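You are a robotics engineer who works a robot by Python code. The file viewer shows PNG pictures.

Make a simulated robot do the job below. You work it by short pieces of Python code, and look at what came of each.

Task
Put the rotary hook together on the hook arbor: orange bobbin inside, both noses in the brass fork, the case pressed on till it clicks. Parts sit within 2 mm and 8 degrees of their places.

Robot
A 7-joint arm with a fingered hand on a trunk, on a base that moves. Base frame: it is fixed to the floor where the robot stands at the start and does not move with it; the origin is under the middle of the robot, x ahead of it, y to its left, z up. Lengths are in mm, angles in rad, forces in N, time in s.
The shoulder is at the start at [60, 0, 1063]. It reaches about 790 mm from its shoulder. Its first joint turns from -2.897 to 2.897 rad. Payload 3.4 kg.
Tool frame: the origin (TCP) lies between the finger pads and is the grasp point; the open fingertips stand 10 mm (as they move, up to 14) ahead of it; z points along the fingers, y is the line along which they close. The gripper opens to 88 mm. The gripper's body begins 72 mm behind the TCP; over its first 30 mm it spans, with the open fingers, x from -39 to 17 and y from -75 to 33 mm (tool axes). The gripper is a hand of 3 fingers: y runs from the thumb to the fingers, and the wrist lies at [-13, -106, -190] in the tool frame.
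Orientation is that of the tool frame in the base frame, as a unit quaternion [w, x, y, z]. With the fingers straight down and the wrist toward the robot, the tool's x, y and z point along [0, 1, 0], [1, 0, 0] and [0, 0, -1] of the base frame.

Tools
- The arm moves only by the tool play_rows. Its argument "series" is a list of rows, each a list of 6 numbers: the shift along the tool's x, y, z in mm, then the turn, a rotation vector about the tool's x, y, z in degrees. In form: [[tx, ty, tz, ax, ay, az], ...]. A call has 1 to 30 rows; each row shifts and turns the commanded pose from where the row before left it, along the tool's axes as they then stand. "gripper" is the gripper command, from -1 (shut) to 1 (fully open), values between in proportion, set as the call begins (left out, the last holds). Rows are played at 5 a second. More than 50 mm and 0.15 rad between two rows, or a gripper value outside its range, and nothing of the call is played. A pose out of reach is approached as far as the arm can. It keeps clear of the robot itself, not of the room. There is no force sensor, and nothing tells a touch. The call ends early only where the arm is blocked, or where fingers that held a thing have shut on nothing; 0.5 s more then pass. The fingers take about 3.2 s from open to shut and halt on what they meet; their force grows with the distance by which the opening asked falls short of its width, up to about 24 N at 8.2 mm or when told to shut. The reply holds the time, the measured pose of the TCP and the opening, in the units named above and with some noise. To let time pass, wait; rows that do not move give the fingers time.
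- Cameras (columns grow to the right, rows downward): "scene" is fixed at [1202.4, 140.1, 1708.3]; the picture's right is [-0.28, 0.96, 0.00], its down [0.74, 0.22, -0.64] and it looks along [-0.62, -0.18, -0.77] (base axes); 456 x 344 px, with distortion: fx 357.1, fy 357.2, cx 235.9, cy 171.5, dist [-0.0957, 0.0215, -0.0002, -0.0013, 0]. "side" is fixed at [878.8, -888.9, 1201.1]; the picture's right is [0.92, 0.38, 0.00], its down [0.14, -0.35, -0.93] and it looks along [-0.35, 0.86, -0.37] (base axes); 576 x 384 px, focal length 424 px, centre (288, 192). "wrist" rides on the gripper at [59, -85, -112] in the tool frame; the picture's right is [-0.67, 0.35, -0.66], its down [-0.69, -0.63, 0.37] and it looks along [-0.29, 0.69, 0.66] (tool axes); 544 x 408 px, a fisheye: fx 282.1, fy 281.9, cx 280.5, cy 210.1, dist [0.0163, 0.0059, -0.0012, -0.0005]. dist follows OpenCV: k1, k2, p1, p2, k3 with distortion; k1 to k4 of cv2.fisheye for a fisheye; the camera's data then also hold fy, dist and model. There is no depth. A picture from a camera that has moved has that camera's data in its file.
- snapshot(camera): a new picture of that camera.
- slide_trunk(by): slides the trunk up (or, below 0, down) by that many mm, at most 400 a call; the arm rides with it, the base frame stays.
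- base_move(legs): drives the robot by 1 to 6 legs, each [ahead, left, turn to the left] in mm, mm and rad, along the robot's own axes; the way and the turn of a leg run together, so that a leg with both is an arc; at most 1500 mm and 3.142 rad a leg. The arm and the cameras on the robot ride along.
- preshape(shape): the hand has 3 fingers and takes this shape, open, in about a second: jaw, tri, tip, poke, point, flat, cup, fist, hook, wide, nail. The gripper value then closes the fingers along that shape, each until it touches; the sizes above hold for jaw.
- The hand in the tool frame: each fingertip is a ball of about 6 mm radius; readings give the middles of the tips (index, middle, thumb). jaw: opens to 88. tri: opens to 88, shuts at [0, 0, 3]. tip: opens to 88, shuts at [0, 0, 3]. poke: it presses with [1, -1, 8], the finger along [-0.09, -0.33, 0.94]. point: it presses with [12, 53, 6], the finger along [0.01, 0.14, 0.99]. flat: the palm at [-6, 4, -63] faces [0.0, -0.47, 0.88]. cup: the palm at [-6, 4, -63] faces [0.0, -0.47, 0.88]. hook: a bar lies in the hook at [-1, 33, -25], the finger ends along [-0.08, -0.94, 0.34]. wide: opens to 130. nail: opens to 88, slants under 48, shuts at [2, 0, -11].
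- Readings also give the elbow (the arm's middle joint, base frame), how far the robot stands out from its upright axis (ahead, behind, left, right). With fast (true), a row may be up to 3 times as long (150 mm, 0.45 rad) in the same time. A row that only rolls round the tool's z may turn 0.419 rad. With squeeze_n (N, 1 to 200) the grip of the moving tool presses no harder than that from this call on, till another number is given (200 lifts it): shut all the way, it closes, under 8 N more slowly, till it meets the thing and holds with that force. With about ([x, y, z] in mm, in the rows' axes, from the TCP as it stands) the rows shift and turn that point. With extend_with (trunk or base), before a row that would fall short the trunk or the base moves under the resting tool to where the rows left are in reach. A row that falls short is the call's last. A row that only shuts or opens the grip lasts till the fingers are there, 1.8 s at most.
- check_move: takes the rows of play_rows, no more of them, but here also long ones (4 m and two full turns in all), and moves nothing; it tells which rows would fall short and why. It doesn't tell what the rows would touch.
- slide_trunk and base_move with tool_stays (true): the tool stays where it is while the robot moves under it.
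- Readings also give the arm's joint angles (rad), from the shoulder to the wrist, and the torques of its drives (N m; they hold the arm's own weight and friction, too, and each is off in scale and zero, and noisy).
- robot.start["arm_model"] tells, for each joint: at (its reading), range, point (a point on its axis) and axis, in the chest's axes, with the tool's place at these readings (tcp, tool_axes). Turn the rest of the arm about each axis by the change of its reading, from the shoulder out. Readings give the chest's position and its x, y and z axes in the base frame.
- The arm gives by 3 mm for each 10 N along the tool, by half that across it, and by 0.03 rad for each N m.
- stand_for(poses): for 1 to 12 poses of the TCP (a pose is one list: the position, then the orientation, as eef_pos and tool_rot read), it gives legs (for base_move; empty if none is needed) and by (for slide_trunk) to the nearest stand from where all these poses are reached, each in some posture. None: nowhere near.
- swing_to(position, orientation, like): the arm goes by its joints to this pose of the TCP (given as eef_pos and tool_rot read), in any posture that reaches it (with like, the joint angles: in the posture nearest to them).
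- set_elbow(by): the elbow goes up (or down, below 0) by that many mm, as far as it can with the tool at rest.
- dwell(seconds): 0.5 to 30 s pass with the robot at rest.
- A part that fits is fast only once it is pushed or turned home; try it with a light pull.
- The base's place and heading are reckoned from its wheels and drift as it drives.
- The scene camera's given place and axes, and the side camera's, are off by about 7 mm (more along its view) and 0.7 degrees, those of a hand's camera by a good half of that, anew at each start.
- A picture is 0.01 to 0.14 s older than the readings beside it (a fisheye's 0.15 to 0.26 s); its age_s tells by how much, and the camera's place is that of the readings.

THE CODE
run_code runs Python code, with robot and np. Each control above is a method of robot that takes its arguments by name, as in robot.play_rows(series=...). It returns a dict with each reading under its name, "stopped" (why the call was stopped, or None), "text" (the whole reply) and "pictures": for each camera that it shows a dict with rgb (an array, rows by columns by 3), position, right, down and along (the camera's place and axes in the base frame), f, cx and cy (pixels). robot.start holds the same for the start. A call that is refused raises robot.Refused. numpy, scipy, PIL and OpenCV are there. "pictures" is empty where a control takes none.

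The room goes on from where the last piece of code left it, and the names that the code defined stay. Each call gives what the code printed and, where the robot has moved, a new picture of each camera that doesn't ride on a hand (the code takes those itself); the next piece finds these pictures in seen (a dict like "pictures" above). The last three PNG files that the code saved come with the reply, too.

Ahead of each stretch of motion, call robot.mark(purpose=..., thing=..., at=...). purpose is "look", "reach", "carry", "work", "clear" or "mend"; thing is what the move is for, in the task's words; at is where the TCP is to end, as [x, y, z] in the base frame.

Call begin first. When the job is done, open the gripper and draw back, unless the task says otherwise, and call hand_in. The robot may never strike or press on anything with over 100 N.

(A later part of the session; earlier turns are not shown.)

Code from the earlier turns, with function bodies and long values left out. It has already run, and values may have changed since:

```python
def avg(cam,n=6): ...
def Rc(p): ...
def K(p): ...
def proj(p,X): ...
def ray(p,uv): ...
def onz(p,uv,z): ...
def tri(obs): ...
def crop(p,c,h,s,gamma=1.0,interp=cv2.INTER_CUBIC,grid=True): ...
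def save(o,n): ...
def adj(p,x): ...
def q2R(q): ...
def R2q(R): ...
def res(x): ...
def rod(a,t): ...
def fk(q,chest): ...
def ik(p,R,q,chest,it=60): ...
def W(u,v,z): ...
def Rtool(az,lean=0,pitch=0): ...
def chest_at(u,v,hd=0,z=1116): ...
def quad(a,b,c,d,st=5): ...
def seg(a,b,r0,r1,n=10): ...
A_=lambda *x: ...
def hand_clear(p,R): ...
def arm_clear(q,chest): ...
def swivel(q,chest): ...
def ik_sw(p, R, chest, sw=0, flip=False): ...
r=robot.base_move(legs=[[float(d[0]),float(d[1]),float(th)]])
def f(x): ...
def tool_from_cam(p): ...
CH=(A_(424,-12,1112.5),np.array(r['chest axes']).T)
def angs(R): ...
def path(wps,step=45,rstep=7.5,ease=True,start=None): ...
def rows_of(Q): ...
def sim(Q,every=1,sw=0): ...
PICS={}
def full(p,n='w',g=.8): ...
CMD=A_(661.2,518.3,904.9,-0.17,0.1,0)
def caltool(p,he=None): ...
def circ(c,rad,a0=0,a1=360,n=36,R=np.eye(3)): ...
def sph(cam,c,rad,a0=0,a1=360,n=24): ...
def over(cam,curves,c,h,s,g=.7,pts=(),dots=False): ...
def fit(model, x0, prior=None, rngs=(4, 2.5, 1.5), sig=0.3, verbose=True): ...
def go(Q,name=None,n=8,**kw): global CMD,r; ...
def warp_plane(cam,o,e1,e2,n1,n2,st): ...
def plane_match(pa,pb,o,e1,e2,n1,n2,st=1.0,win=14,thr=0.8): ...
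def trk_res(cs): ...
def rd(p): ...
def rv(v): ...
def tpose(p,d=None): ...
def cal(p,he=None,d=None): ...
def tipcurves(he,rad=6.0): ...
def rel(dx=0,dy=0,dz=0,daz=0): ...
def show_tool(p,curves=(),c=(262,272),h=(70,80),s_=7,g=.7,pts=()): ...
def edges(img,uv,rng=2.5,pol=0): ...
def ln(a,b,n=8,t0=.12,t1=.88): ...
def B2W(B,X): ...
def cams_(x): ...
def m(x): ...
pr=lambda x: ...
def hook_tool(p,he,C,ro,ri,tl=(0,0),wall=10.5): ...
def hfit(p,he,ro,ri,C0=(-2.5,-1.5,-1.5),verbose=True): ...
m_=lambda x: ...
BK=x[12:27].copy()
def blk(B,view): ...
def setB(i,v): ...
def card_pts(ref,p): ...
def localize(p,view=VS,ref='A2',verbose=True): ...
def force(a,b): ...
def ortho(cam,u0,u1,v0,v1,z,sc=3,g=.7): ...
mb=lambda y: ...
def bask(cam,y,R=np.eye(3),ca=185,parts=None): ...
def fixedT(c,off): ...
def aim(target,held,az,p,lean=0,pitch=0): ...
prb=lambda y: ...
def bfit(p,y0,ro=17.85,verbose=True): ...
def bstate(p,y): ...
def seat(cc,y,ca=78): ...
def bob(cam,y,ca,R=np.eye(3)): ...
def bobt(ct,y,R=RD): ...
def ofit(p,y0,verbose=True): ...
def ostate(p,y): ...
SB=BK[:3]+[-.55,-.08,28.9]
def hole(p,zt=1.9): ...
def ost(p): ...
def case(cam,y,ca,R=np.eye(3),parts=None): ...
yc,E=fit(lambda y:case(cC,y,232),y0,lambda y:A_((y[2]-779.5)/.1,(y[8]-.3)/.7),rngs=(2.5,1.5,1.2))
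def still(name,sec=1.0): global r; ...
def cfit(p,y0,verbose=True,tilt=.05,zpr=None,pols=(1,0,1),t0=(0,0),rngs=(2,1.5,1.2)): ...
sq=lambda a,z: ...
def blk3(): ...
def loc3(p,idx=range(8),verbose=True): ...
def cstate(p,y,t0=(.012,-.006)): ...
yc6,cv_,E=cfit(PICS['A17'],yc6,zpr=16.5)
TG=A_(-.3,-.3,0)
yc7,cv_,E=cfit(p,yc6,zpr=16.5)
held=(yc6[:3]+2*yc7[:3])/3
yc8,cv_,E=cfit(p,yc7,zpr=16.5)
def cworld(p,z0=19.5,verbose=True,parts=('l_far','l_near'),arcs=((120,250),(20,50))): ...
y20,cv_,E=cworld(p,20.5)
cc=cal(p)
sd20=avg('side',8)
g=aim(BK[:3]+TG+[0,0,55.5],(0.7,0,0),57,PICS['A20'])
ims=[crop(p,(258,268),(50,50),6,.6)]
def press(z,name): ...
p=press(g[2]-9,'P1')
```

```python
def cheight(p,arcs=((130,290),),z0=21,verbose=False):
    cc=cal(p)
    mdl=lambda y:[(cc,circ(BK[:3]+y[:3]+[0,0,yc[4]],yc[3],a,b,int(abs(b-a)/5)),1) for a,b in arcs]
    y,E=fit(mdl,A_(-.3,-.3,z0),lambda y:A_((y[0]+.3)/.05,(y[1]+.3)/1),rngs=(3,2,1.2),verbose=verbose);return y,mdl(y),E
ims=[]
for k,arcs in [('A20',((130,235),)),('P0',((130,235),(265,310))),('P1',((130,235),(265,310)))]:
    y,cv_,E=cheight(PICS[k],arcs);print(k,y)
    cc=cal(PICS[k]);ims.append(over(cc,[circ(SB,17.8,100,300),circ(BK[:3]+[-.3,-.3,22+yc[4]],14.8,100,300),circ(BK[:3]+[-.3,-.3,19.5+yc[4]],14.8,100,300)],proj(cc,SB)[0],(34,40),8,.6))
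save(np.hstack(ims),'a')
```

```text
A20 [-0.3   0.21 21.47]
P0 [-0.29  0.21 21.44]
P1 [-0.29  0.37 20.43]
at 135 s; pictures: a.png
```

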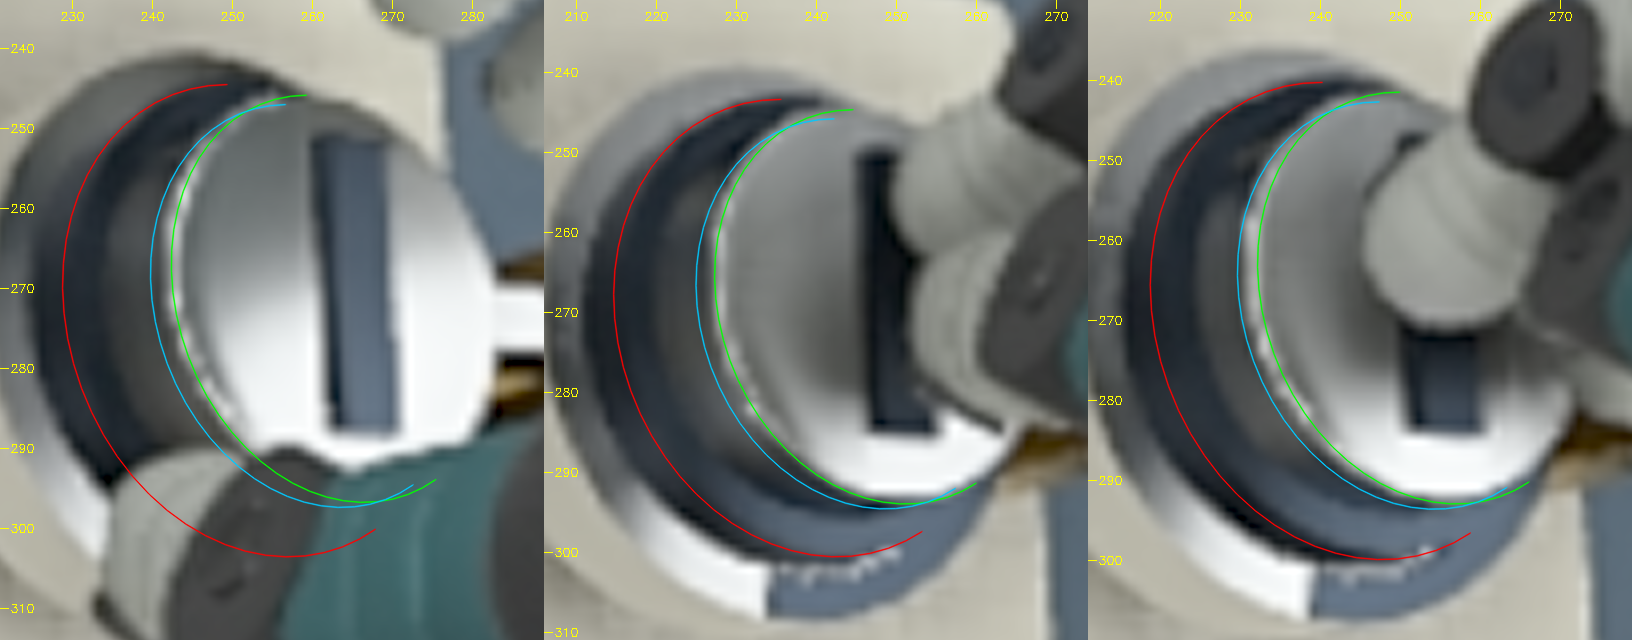

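```python
CMD0=CMD.copy()
p=go([CMD0+[-.7,0,-1.5,0,0,0],CMD0+[-1.2,0,-3,0,0,0],CMD0+[-1.2,0,-4,0,0,0]],'P2');loc3(p,verbose=False)
print('tcp',tpose(p)[0]-BK[:3],'push',force(PICS['P0'],p))
def showc(keys):
    ims=[]
    for k in keys:
        y,cv_,E=cheight(PICS[k],((130,235),),20);print(k,y)
        cc=cal(PICS[k]);ims.append(over(cc,[circ(SB,17.8,100,300),circ(BK[:3]+[-.3,-.3,22+yc[4]],14.8,100,300),circ(BK[:3]+[-.3,-.3,19.5+yc[4]],14.8,100,300)],proj(cc,SB)[0]+[8,0],(46,44),8,.6))
    save(np.hstack(ims),'a')
showc(['P1','P2'])
save(np.hstack([crop(sd20,(425,168),20,16),crop(avg('side',8),(425,168),20,16)]),'c')
```

```text
cmd [697.17 479.11 851.43  57.     0.     0.  ] cam [ 0.05  0.59  3.84  0.15  0.2  -0.38] eef [0.92 0.95 3.17] open 0.0 [[4.0, -1.6, 2.4], [-9.7, 2.6, 3.5], [-3.2, 3.7, 0.0]]
  q [-0.127, 0.777, 0.838, 2.213, -2.349, 0.457, 1.909] sw -32 tq [0.12, -2.9, 0.06, 0.21, 0.16, -0.28, -0.09] chest [425.0, -11.7, 1113.0] t 136.8
d [-0.98 -1.35  0.4 ] [-0.03  0.    0.01] pose-cmd [-0.49 -0.58  3.91]
tcp [ 1.28 -0.89 47.51] push [ -0.83   0.09 -10.3 ]
P1 [-0.3   0.07 20.48]
P2 [-0.3  -0.45 20.55]
at 137 s; pictures: scene, side, a.png, c.png
```

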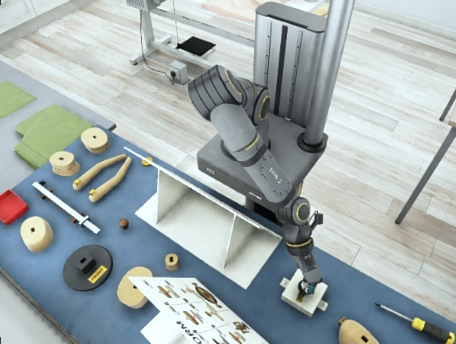

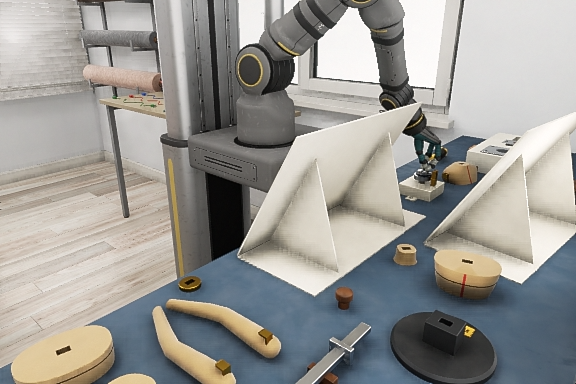

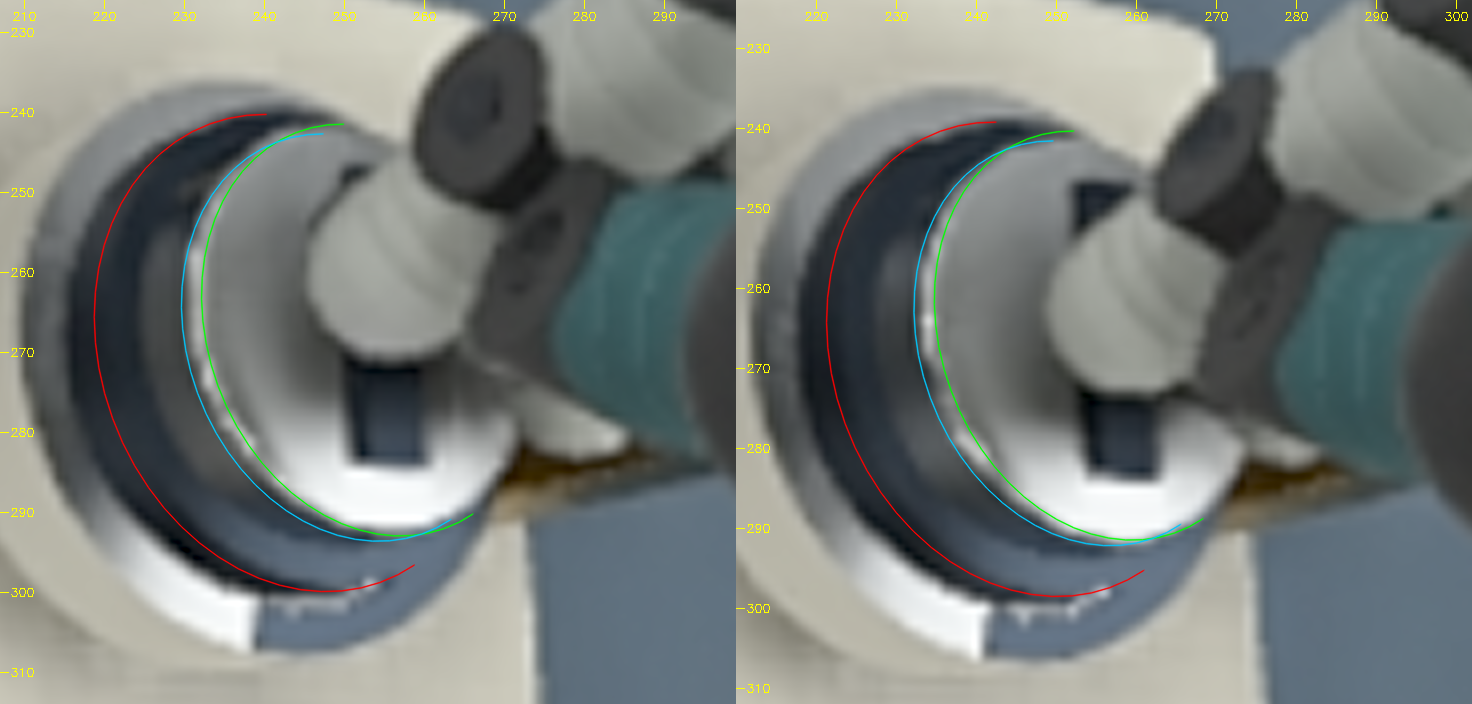

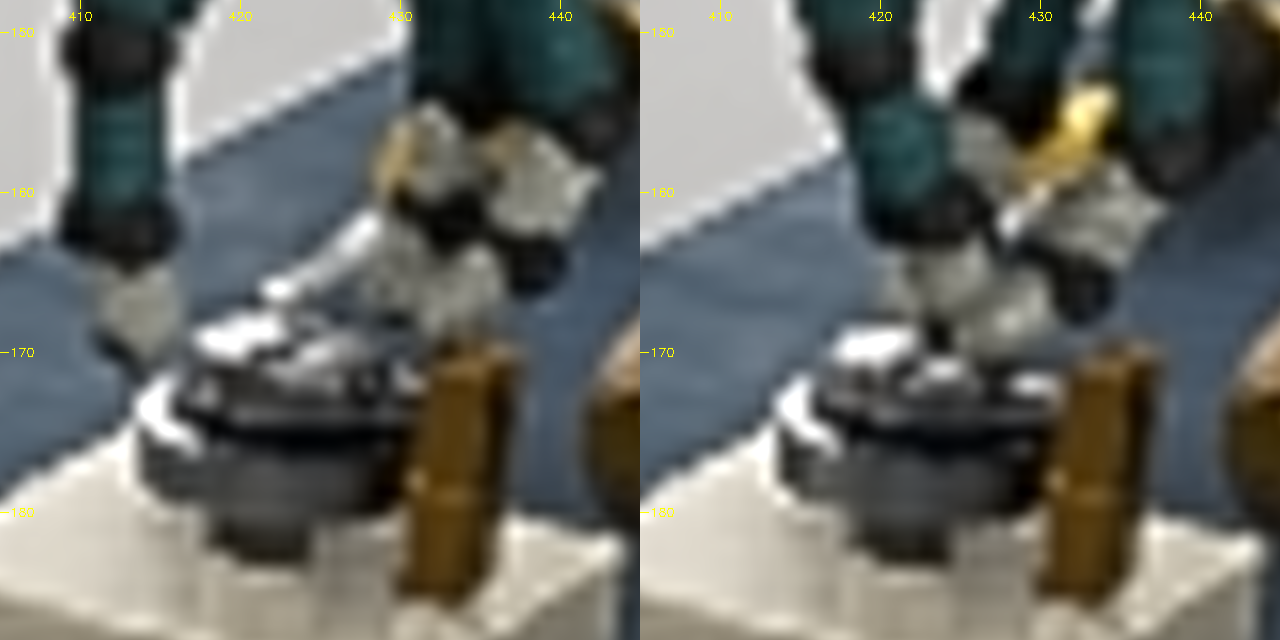

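```python
CMD0=CMD.copy()
p=go([CMD0+[0,0,-2,0,0,0],CMD0+[0,0,-4,0,0,0],CMD0+[0,0,-5.5,0,0,0]],'P3');loc3(p,verbose=False)
print('tcp',tpose(p)[0]-BK[:3],'push',force(PICS['P0'],p),arm_clear(r['joint angles'],CH))
showc(['P2','P3'])
save(np.hstack([crop(sd20,(425,168),20,16),crop(avg('side',8),(425,168),20,16)]),'c')
```

```text
cmd [697.17 479.11 845.93  57.     0.     0.  ] cam [ 0.48 -1.25  8.86 -0.04  0.5  -0.65] eef [0.11 0.56 8.37] open 0.0 [[4.6, -4.3, 1.1], [-5.2, 3.9, 2.3], [-1.8, 4.0, 0.3]]
  q [-0.143, 0.77, 0.822, 2.215, -2.368, 0.459, 1.937] sw -32 tq [-0.93, -0.03, -0.92, 2.44, 0.55, -1.89, -0.04] chest [424.2, -12.6, 1114.1] t 138.2
d [-0.39 -0.86  0.19] [-0.01 -0.01  0.05] pose-cmd [-0.1  -1.21  8.8 ]
tcp [ 1.68 -1.51 46.9 ] push [ -3.03   1.37 -18.97] {'wrist': 26, 'palm': 61, 'cam': 81, 'fing': 89, 'fore': 31, 'upper': 173}
P2 [-0.3  -0.45 20.55]
P3 [-0.3  -0.02 20.45]
at 138 s; pictures: scene, side, a.png, c.png
```

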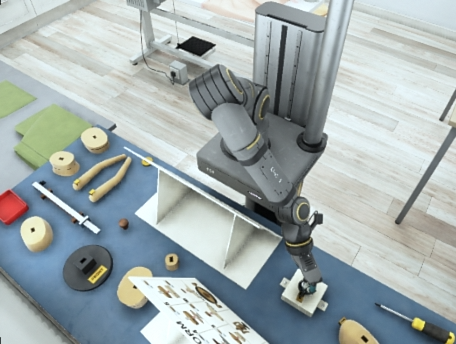

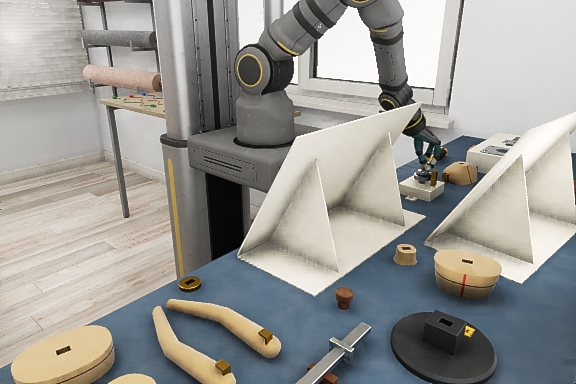

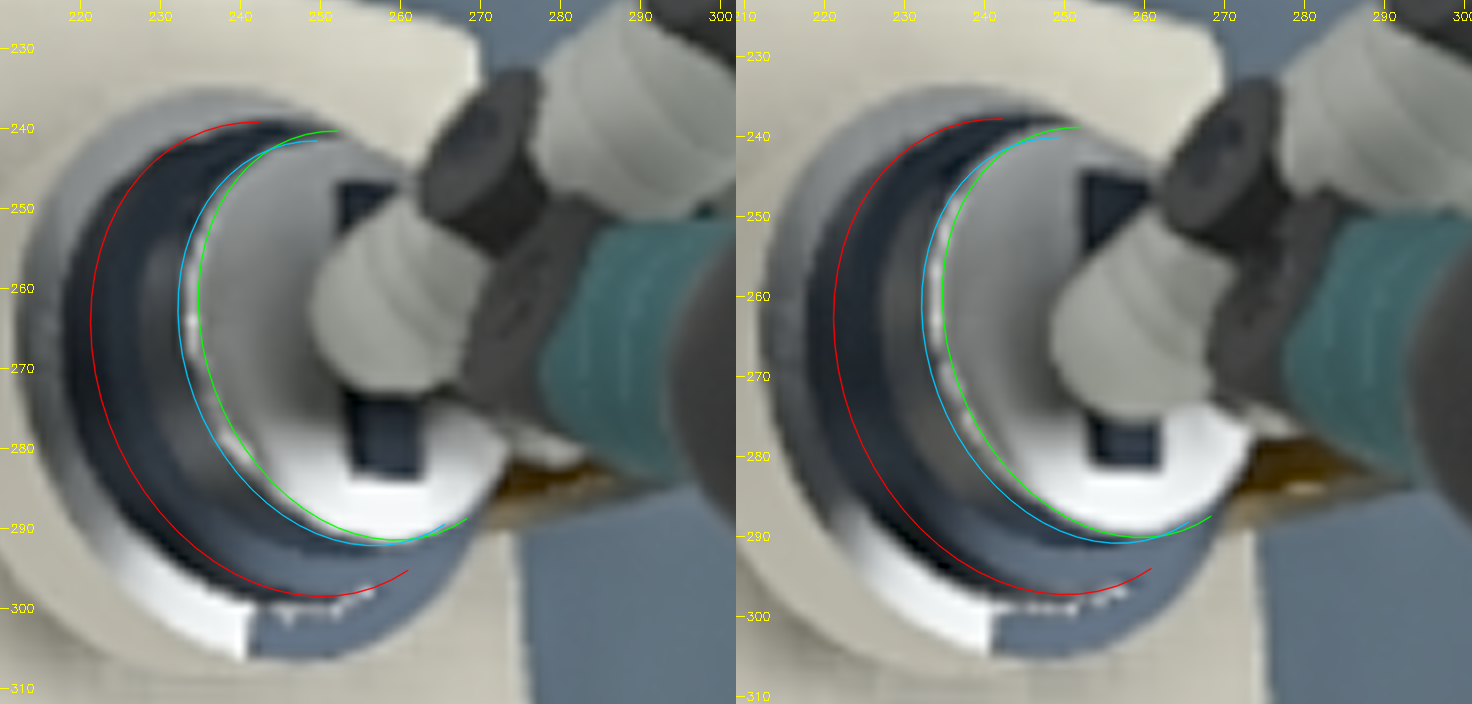

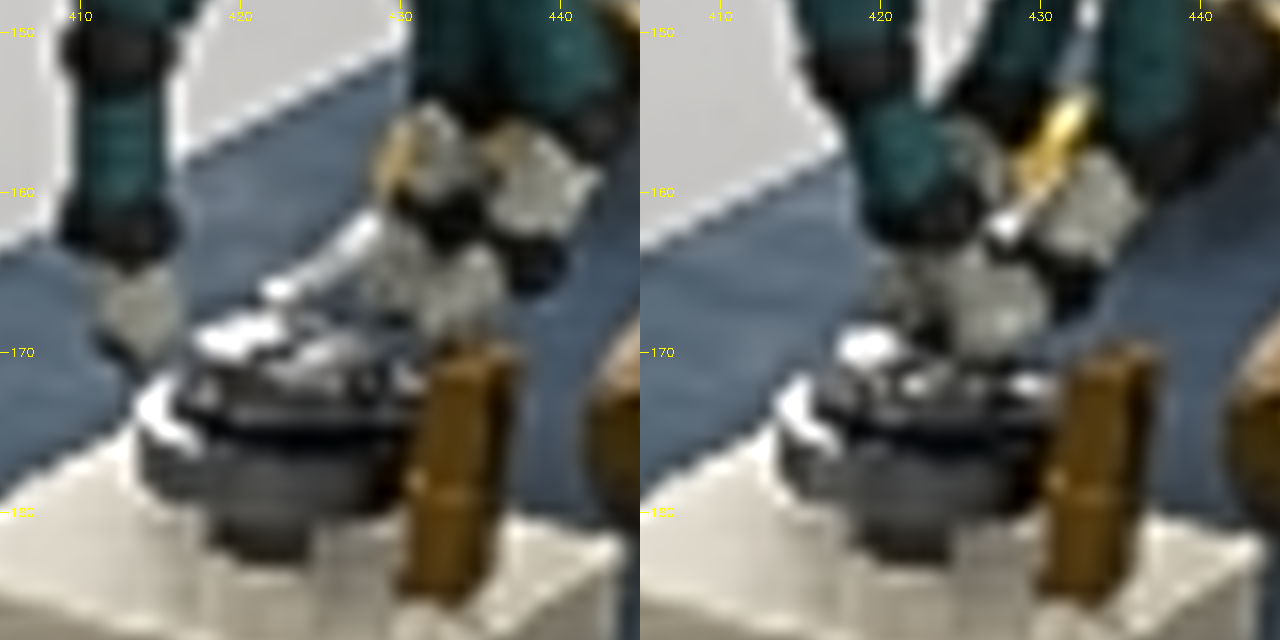

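```python
p=go(path([np.r_[697.3,479.5,862,CMD[3:]]],step=6,ease=False),None)
p=go([CMD.copy()]*2,'P4',gripper=-0.12);loc3(p,verbose=False)
print('tcp',tpose(p)[0]-BK[:3])
showc(['A20','P4']);cworld(PICS['A20'],21);cworld(p,21)
```

```text
cmd [697.3 479.5 862.   57.    0.    0. ] cam [-1.68  0.91  2.43  0.17  0.12 -0.07] eef [-1.6   0.14 -0.4 ] open 0.0 [[4.0, -3.0, 1.5], [-7.8, 6.1, 4.7], [-3.6, 2.7, 0.5]]
  q [-0.145, 0.723, 0.829, 2.224, -2.311, 0.424, 1.915] sw -30 tq [0.01, -6.3, 1.96, -2.52, -0.03, 0.08, -0.07] chest [425.3, -11.1, 1113.0] t 139.4
cmd [697.3 479.5 862.   57.    0.    0. ] cam [-1.69  0.93  2.22  0.18  0.11 -0.07] eef [-1.51  0.17 -0.5 ] open 39.5 [[4.6, 25.8, 3.1], [-9.9, 25.3, 2.7], [-0.2, -26.3, 2.6]]
  q [-0.145, 0.724, 0.829, 2.224, -2.313, 0.424, 1.916] sw -30 tq [0.3, -5.93, 1.84, -2.25, -0.1, 0.16, 0.0] chest [425.3, -11.2, 1113.0] t 142.2
d [-0.81 -0.32 -0.21] [-0.04  0.   -0.04] pose-cmd [-2.41  0.24  0.65]
tcp [-0.51  0.32 54.82]
A20 [-0.3   0.21 21.47]
P4 [-0.3   0.46 20.03]
fit [-0.62 -0.34 22.01 -0.17 -0.02 -0.  ] 
 sd [0.45 0.28 0.45 0.91 0.01 0.01] rms px [0.21, 0.12, 0.24, 0.25]
fit [-0.09 -0.3  20.87 -1.13 -0.04 -0.03] 
 sd [0.41 0.34 0.44 0.94 0.02 0.01] rms px [0.21, 0.12, 0.32, 0.15]
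at 142 s; pictures: scene, side, a.png
```

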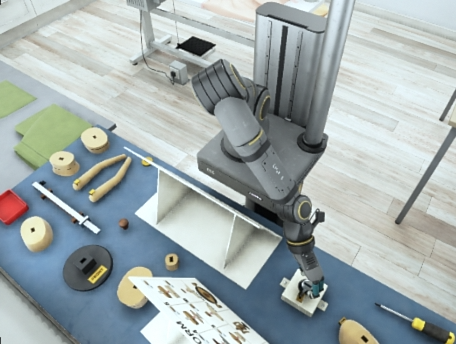

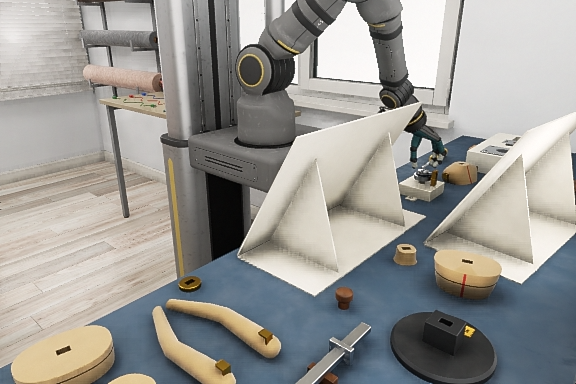

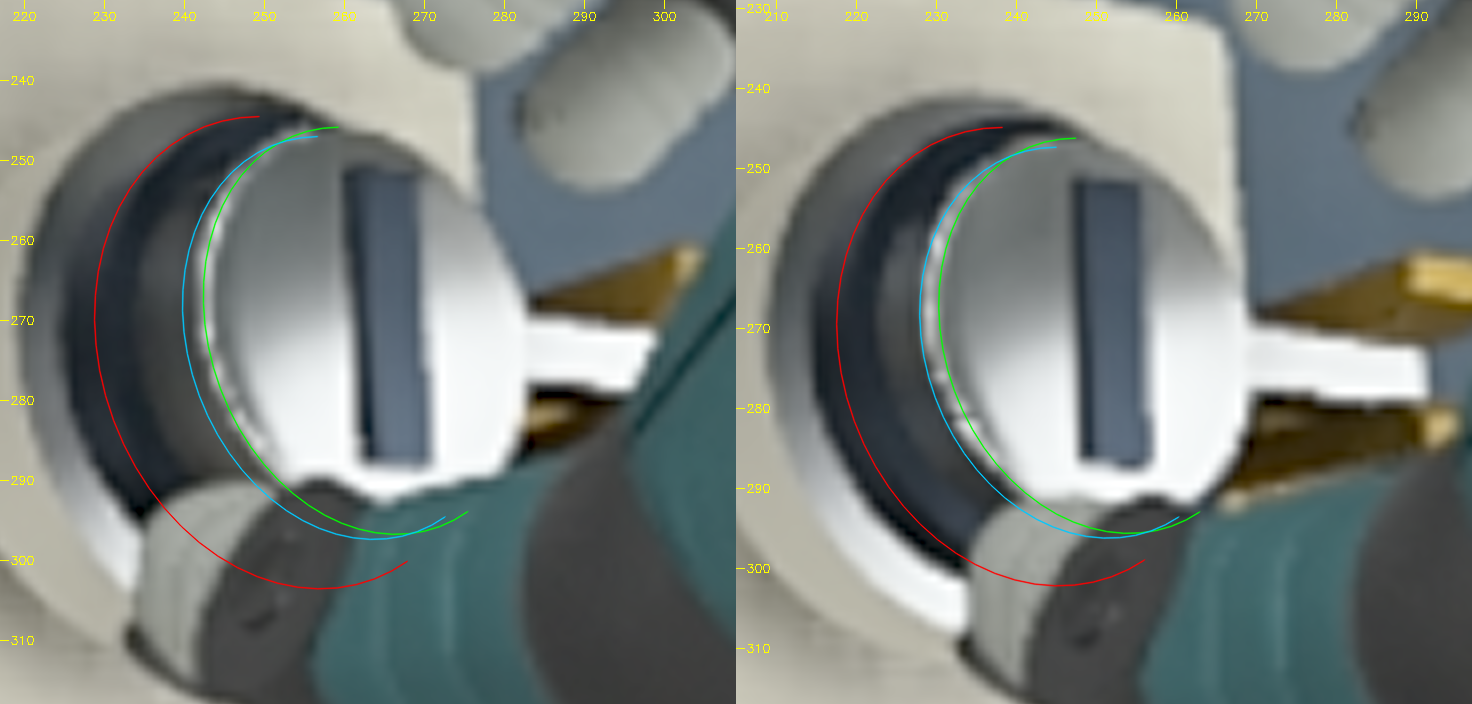

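```python
g=aim(BK[:3]+TG+[0,0,41.6],(-2,-0.8,0),57,PICS['P4']);print(g)
robot.mark(purpose='work',thing='bobbin case',at=[float(x) for x in W(g[0],g[1],g[2]+3)])
p=go(path([g],step=5,ease=False),'T0',gripper=-0.2,squeeze_n=8);loc3(p,verbose=False);print('tcp',tpose(p)[0]-BK[:3],'push',force(PICS['A19'],p))
e=tpose(p)[0]+tpose(p)[1]@[-2,-.8,0]-(BK[:3]+TG+[0,0,40.5]);print('err',e)
g=CMD-np.r_[e,0,0,0]
p=go([g]*4,'T1',gripper=-1,squeeze_n=8);loc3(p,verbose=False);print('tcp',tpose(p)[0]-BK[:3],'push',force(PICS['A19'],p))
showc(['T0','T1'])
```

```text
[696.26 480.64 848.78  57.     0.     0.  ]
cmd [696.26 480.64 848.78  57.     0.     0.  ] cam [-0.19 -0.51  0.77  0.2   0.19 -0.04] eef [-0.62  0.36 -0.58] open 35.8 [[5.1, 23.4, 3.7], [-9.7, 23.4, 3.1], [0.2, -24.4, 2.3]]
  q [-0.143, 0.789, 0.824, 2.21, -2.367, 0.463, 1.929] sw -32 tq [0.39, -6.25, 2.32, -1.93, -0.08, 0.16, -0.04] chest [425.4, -11.2, 1113.0] t 143.7
d [-0.68 -0.68  0.24] [-0.07 -0.02 -0.  ] pose-cmd [-1.09 -0.75  0.33]
tcp [-0.22  0.47 41.28] push [-0.02 -0.52  0.32]
err [ 1.32 -0.99  0.79]
cmd [694.94 481.63 847.99  57.     0.     0.  ] cam [-1.31 -1.41  0.18  0.25  0.27 -0.06] eef [-0.54 -0.44 -0.09] open 23.7 [[4.7, 18.1, 2.6], [-8.2, 19.6, 4.4], [0.0, -19.5, 2.5]]
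  q [-0.148, 0.798, 0.824, 2.21, -2.37, 0.471, 1.93] sw -33 tq [0.39, -6.2, 2.1, -1.95, -0.01, 0.13, -0.04] chest [425.3, -11.3, 1113.0] t 145.2
d [-0.79  0.03 -0.11] [ 0.02 -0.01  0.01] pose-cmd [-1.72 -0.9  -0.07]
tcp [-2.17  1.31 40.09] push [ 0.22 -0.44 -0.25]
T0 [-0.3   0.65 20.03]
T1 [-0.3   0.44 19.24]
at 145 s; pictures: scene, side, a.png
```

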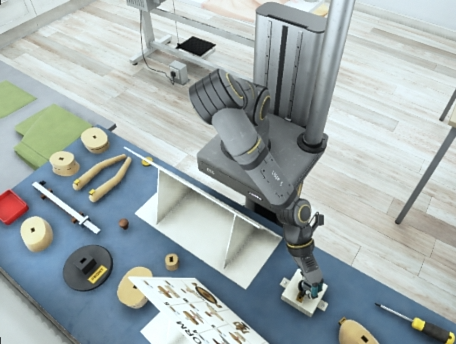

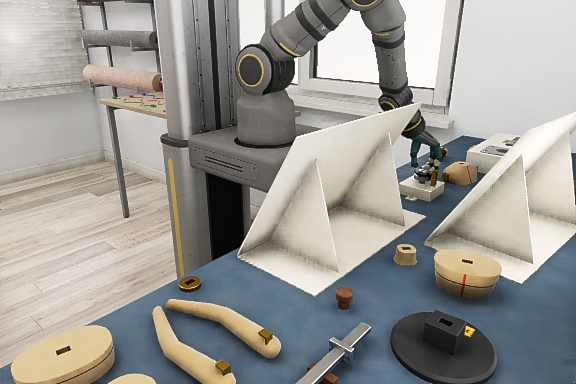

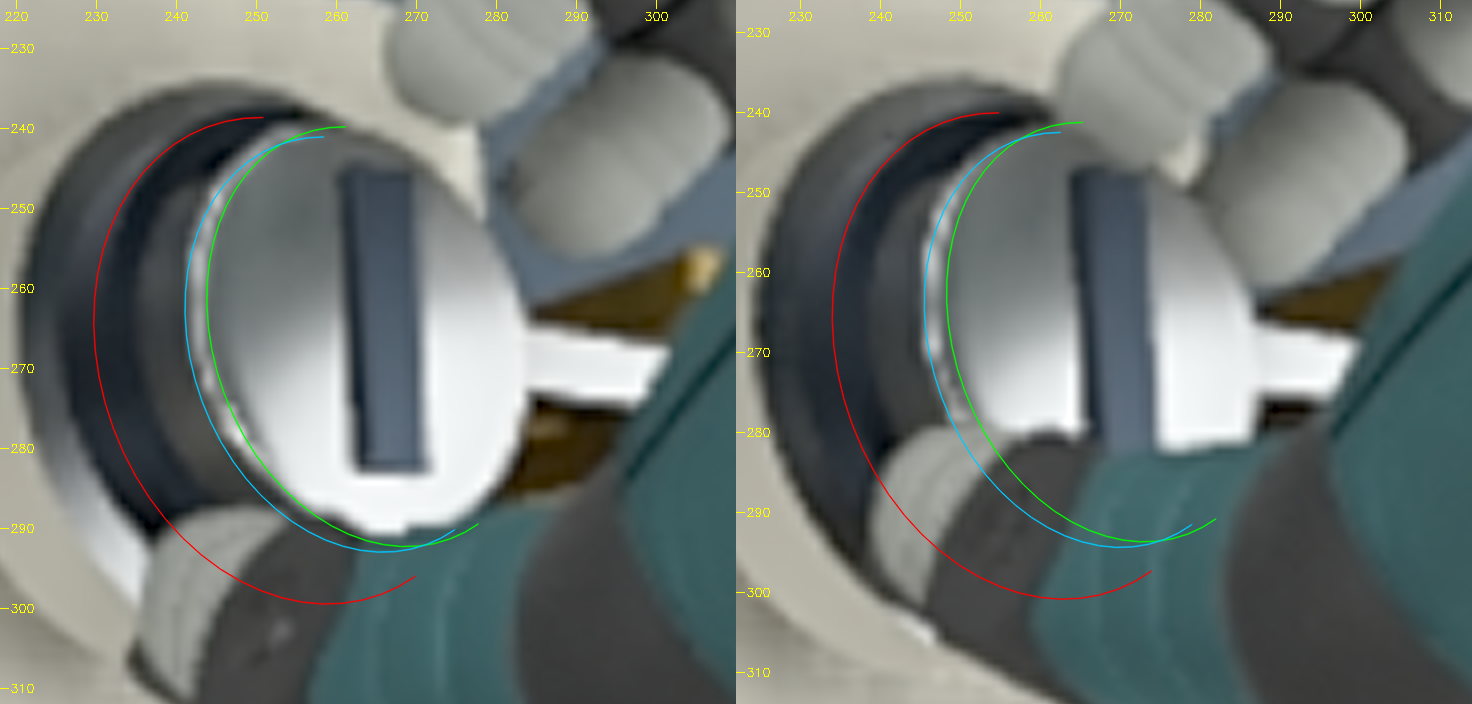

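```python
sdA=avg('side',8);GT=CMD.copy()
p=go([GT+[0,0,1.4,0,0,0],GT+[0,0,2.8,0,0,0],GT+[0,0,4.2,0,0,0]],'T2');loc3(p,verbose=False);print('tcp',tpose(p)[0]-BK[:3],'push',force(PICS['T1'],p))
ims=[]
for k in('T1','T2'):
    cc=cal(PICS[k]);ims.append(over(cc,[circ(SB,17.8,130,170,8),circ(SB,15.3,130,170,8),circ(BK[:3]+[0,0,24.4],22,130,170,8),circ(BK[:3]+[0,0,13.4],22,130,170,8),circ(BK[:3]+[-.3,-.3,19.5+yc[4]],14.8,130,170,8)],proj(cc,SB)[0]+[-2,0],(52,46),7,.5))
    print(k,cheight(PICS[k],((130,235),),21)[0])
save(np.hstack(ims),'a')
save(np.hstack([crop(sdA,(425,172),20,16),crop(avg('side',8),(425,172),20,16)]),'c')
```

```text
cmd [694.94 481.63 852.19  57.     0.     0.  ] cam [-0.6  -0.49  0.28  0.19  0.08 -0.19] eef [-1.08 -0.42  0.11] open 18.5 [[5.3, 14.1, 3.7], [-10.3, 15.5, 3.2], [0.5, -13.6, 2.0]]
  q [-0.147, 0.777, 0.827, 2.213, -2.351, 0.459, 1.923] sw -32 tq [0.4, -5.36, 1.68, -1.51, 0.02, 0.08, -0.06] chest [425.2, -11.2, 1113.1] t 146.9
d [-0.49 -0.24  0.25] [-0.07 -0.02 -0.04] pose-cmd [-1.33 -0.69  0.45]
tcp [-1.78  1.52 44.81] push [ 0.12  0.55 -2.98]
T1 [-0.3   0.44 19.24]
T2 [-0.3   0.38 19.81]
at 147 s; pictures: scene, side, a.png, c.png
```

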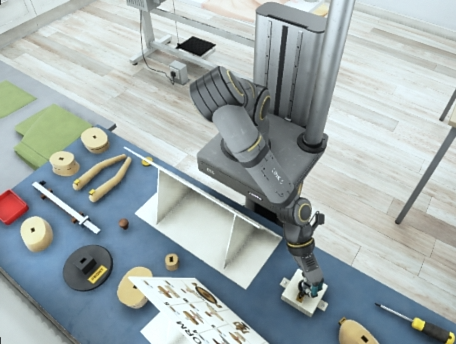

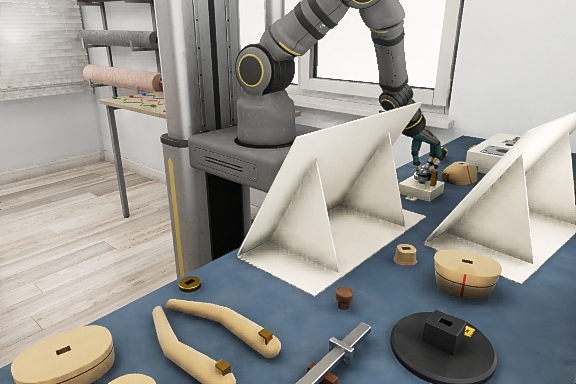

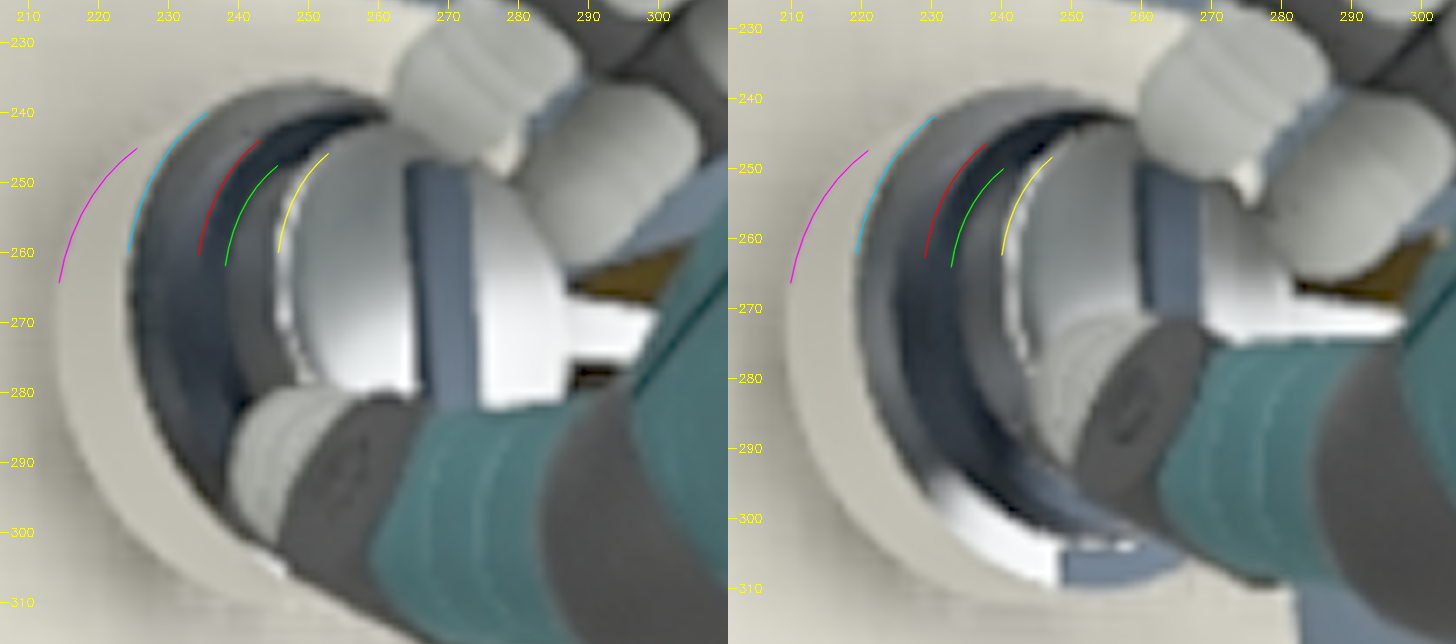

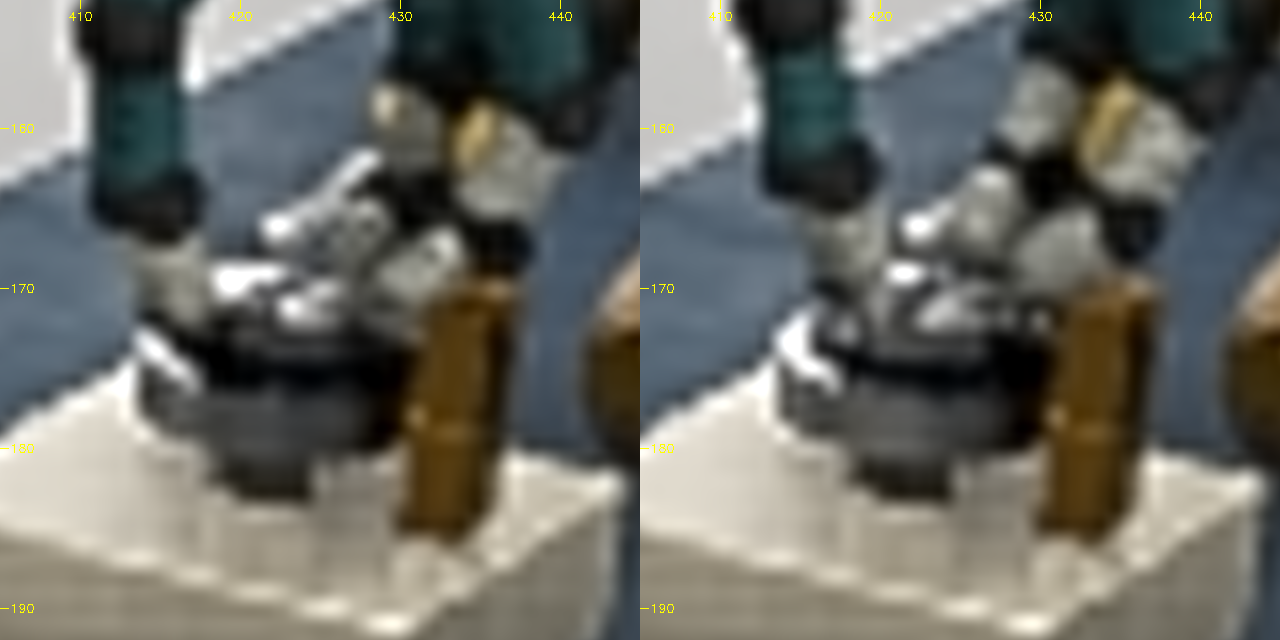

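```python
g=aim(BK[:3]+[-.3,0,39.4],(-1.7,-0.8,0),57,PICS['T1']);print(g)
p=go([CMD.copy(),CMD.copy(),g+[0,0,3,0,0,0],g+[0,0,1,0,0,0],g],'T3',gripper=-0.2);loc3(p,verbose=False);print('tcp',tpose(p)[0]-BK[:3],'push',force(PICS['T0'],p))
p=go([g]*4,'T4',gripper=-1,squeeze_n=8);loc3(p,verbose=False);print('tcp',tpose(p)[0]-BK[:3],'push',force(PICS['T0'],p))
sdA=avg('side',8);GT=CMD.copy()
p=go([GT+[0,0,.8,0,0,0],GT+[0,0,1.6,0,0,0]],'T5');loc3(p,verbose=False);print('tcp',tpose(p)[0]-BK[:3],'push',force(PICS['T0'],p))
def showp(keys):
    ims=[]
    for k in keys:
        cc=cal(PICS[k]);ims.append(over(cc,[circ(SB,17.8,130,170,8),circ(SB,15.3,130,170,8),circ(BK[:3]+[0,0,24.4],22,130,170,8),circ(BK[:3]+[0,0,13.4],22,130,170,8),circ(BK[:3]+[-.3,-.3,19.5+yc[4]],14.8,130,170,8)],proj(cc,SB)[0]+[-8,0],(40,42),7,.5))
        print(k,cheight(PICS[k],((130,235),),21)[0])
    save(np.hstack(ims),'a')
showp(['T3','T4','T5'])
save(np.hstack([crop(sdA,(425,172),20,16),crop(avg('side',8),(425,172),20,16)]),'c')
```

```text
[695.82 481.92 847.3   57.     0.     0.  ]
cmd [695.82 481.92 847.3   57.     0.     0.  ] cam [-1.59  0.05  0.12  0.14  0.2  -0.08] eef [ 0.03  1.17 -0.5 ] open 34.5 [[5.6, 23.1, 4.3], [-9.7, 23.6, 3.6], [0.0, -24.2, 2.4]]
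  q [-0.152, 0.801, 0.822, 2.201, -2.363, 0.469, 1.923] sw -33 tq [0.38, -6.26, 2.24, -2.0, -0.1, 0.16, -0.02] chest [425.4, -11.2, 1113.0] t 149.5
d [-0.42 -0.24  0.14] [-0.01 -0.05 -0.03] pose-cmd [-1.2   0.37 -0.06]
tcp [-0.77  2.87 39.42] push [ 0.18  0.17 -0.25]
cmd [695.82 481.92 847.3   57.     0.     0.  ] cam [-1.66 -0.08  0.21  0.13  0.22 -0.13] eef [-0.09  0.92 -0.4 ] open 21.0 [[4.6, 14.9, 3.9], [-9.3, 16.5, 3.6], [-0.1, -19.7, 2.5]]
  q [-0.15, 0.803, 0.822, 2.201, -2.365, 0.471, 1.923] sw -33 tq [0.57, -5.82, 1.81, -1.76, -0.03, 0.22, -0.04] chest [425.2, -11.2, 1113.0] t 151.9
d [-0.41 -0.21  0.16] [ 0.   -0.03  0.01] pose-cmd [-1.29  0.21  0.07]
tcp [-0.86  2.7  39.54] push [ 0.48  0.08 -1.92]
cmd [695.82 481.92 848.9   57.     0.     0.  ] cam [-0.15  0.53 -0.42  0.22  0.02 -0.04] eef [-0.81  0.24 -0.1 ] open 20.9 [[4.6, 14.9, 3.9], [-9.3, 16.5, 3.6], [-0.1, -19.7, 2.5]]
  q [-0.15, 0.796, 0.824, 2.203, -2.358, 0.466, 1.92] sw -33 tq [0.29, -6.28, 2.27, -2.29, -0.11, 0.27, -0.02] chest [425.4, -11.2, 1113.0] t 153.3
d [-0.51 -0.2   0.03] [-0.02 -0.01 -0.06] pose-cmd [-0.99  0.19 -0.23]
tcp [-0.56  2.68 40.84] push [ 0.66  1.05 -0.81]
T3 [-0.3   0.2  19.91]
T4 [-0.3  -0.63 21.08]
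T5 [-0.3  -1.11 23.49]
at 153 s; pictures: scene, side, a.png, c.png
```

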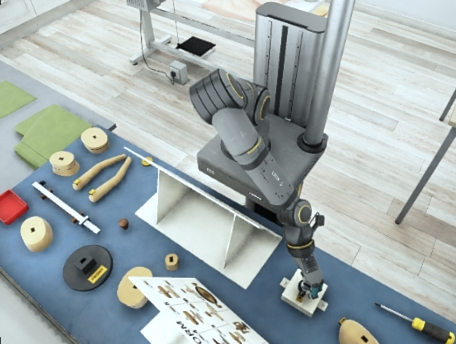

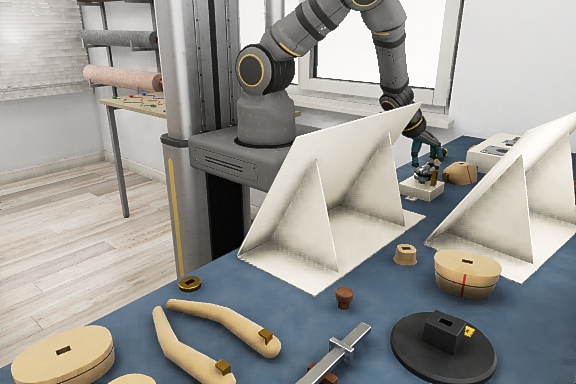

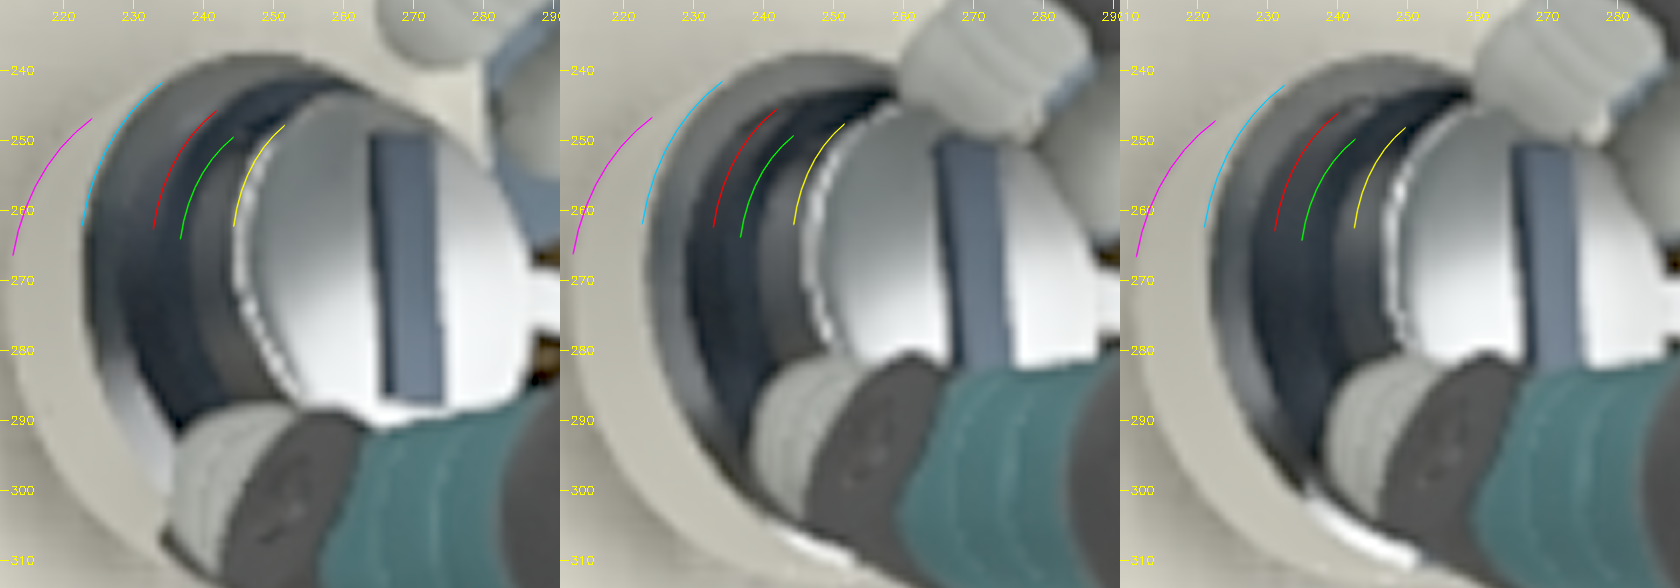

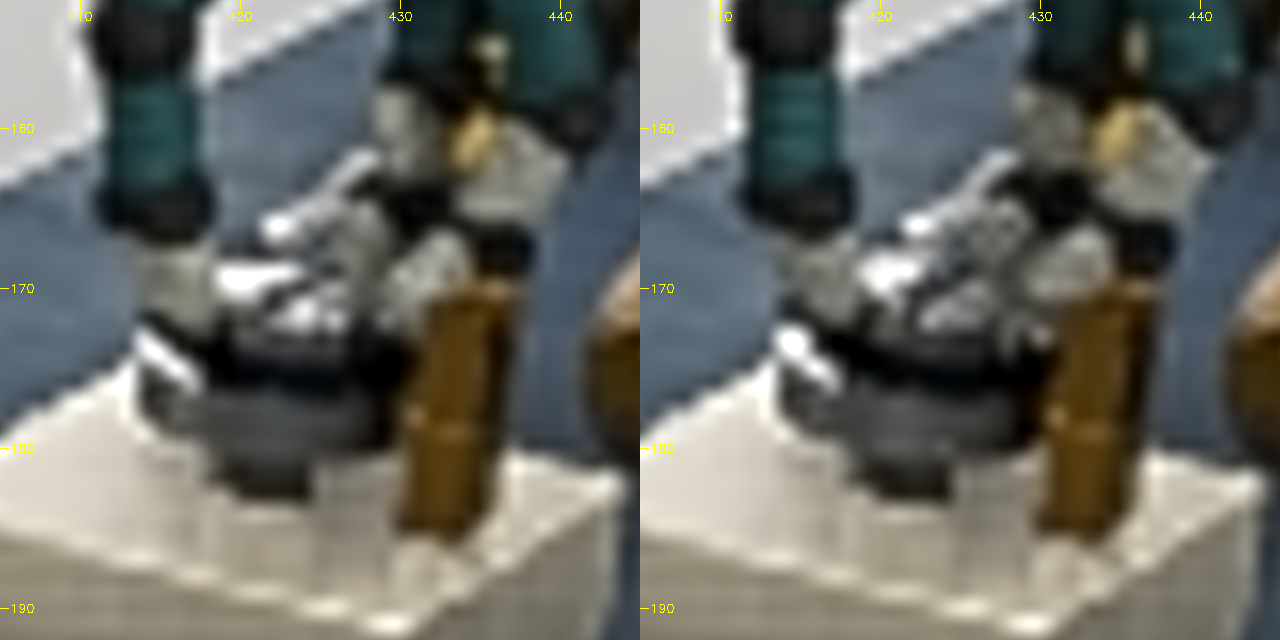

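```python
def gaps(k,zc):
    cc=cal(PICS[k]);out=[]
    for rad,z0,pol in [(14.8,zc+15.44,1),(15.0,zc+9.3,1),(22,24.6,-1)]:
        y,_=fit(lambda y:[(cc,circ(BK[:3]+[-.3,0,y[0]],rad,180,225,14),pol)],[z0],rngs=(2,1.5),verbose=False);out.append(y[0])
    print(k,'case top, basket rim, hook rim',np.array(out),'case over basket',round(out[0]-out[1],2),'basket over hook',round(out[1]-out[2],2))
for k,z in [('A20',21),('P0',21),('P3',20.3),('P4',20),('T3',20),('T4',21),('T5',23.3)]: gaps(k,z)
p=go([GT+[0,0,.6,0,0,0],GT+[0,0,-.3,0,0,0]],None)
robot.mark(purpose='clear',thing='bobbin case',at=[float(x) for x in W(660,540,980)])
g=CMD.copy()
p=go([g,g,g,g+[0,0,4,0,0,0],g+[0,0,15,0,0,0]],'T6',gripper=0.0);loc3(p,verbose=False)
gaps('T6',20);showp(['P4','T6']);cworld(p,20.5)
save(np.hstack([crop(sd20,(425,172),20,16),crop(avg('side',8),(425,172),20,16)]),'c')
```

```text
A20 case top, basket rim, hook rim [36.92 29.75 24.6 ] case over basket 7.18 basket over hook 5.14
P0 case top, basket rim, hook rim [36.79 29.81 24.53] case over basket 6.97 basket over hook 5.28
P3 case top, basket rim, hook rim [35.86 30.29 25.17] case over basket 5.57 basket over hook 5.13
P4 case top, basket rim, hook rim [35.8  30.28 25.12] case over basket 5.53 basket over hook 5.15
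T3 case top, basket rim, hook rim [35.48 29.94 24.87] case over basket 5.53 basket over hook 5.08
T4 case top, basket rim, hook rim [36.34 30.82 25.54] case over basket 5.52 basket over hook 5.28
T5 case top, basket rim, hook rim [38.71 32.59 25.58] case over basket 6.12 basket over hook 7.01
cmd [695.82 481.92 847.    57.     0.     0.  ] cam [-2.17  1.05  1.3   0.24  0.18 -0.28] eef [-2.08  0.85 -0.7 ] open 21.0 [[4.6, 14.9, 3.9], [-8.6, 17.2, 3.1], [-0.1, -19.7, 2.5]]
  q [-0.15, 0.806, 0.826, 2.203, -2.368, 0.476, 1.925] sw -33 tq [0.69, -5.02, 1.52, -0.94, 0.03, 0.16, -0.03] chest [425.1, -11.3, 1113.2] t 154.0
cmd [695.82 481.92 862.    57.     0.     0.  ] cam [-0.51 -0.4  -1.29  0.13  0.07 -0.03] eef [-0.36  1.67 -3.4 ] open 43.8 [[5.4, 28.0, 2.9], [-9.1, 27.7, 3.0], [0.1, -29.1, 3.3]]
  q [-0.145, 0.744, 0.834, 2.213, -2.307, 0.436, 1.901] sw -31 tq [0.41, -5.89, 2.0, -2.42, -0.07, 0.15, -0.05] chest [425.3, -11.2, 1113.0] t 157.1
d [-0.65 -0.7   0.97] [-0.03  0.01  0.02] pose-cmd [-1.09 -0.07 -1.38]
T6 case top, basket rim, hook rim [35.23 29.6  24.97] case over basket 5.63 basket over hook 4.63
P4 [-0.3   0.47 20.03]
T6 [-0.3  -0.58 20.18]
fit [-0.33 -0.5  20.82  1.47  0.01 -0.01] 
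 sd [0.35 0.32 0.39 0.94 0.01 0.01] rms px [0.15, 0.19, 0.23, 0.47]
at 157 s; pictures: scene, side, a.png, c.png
```

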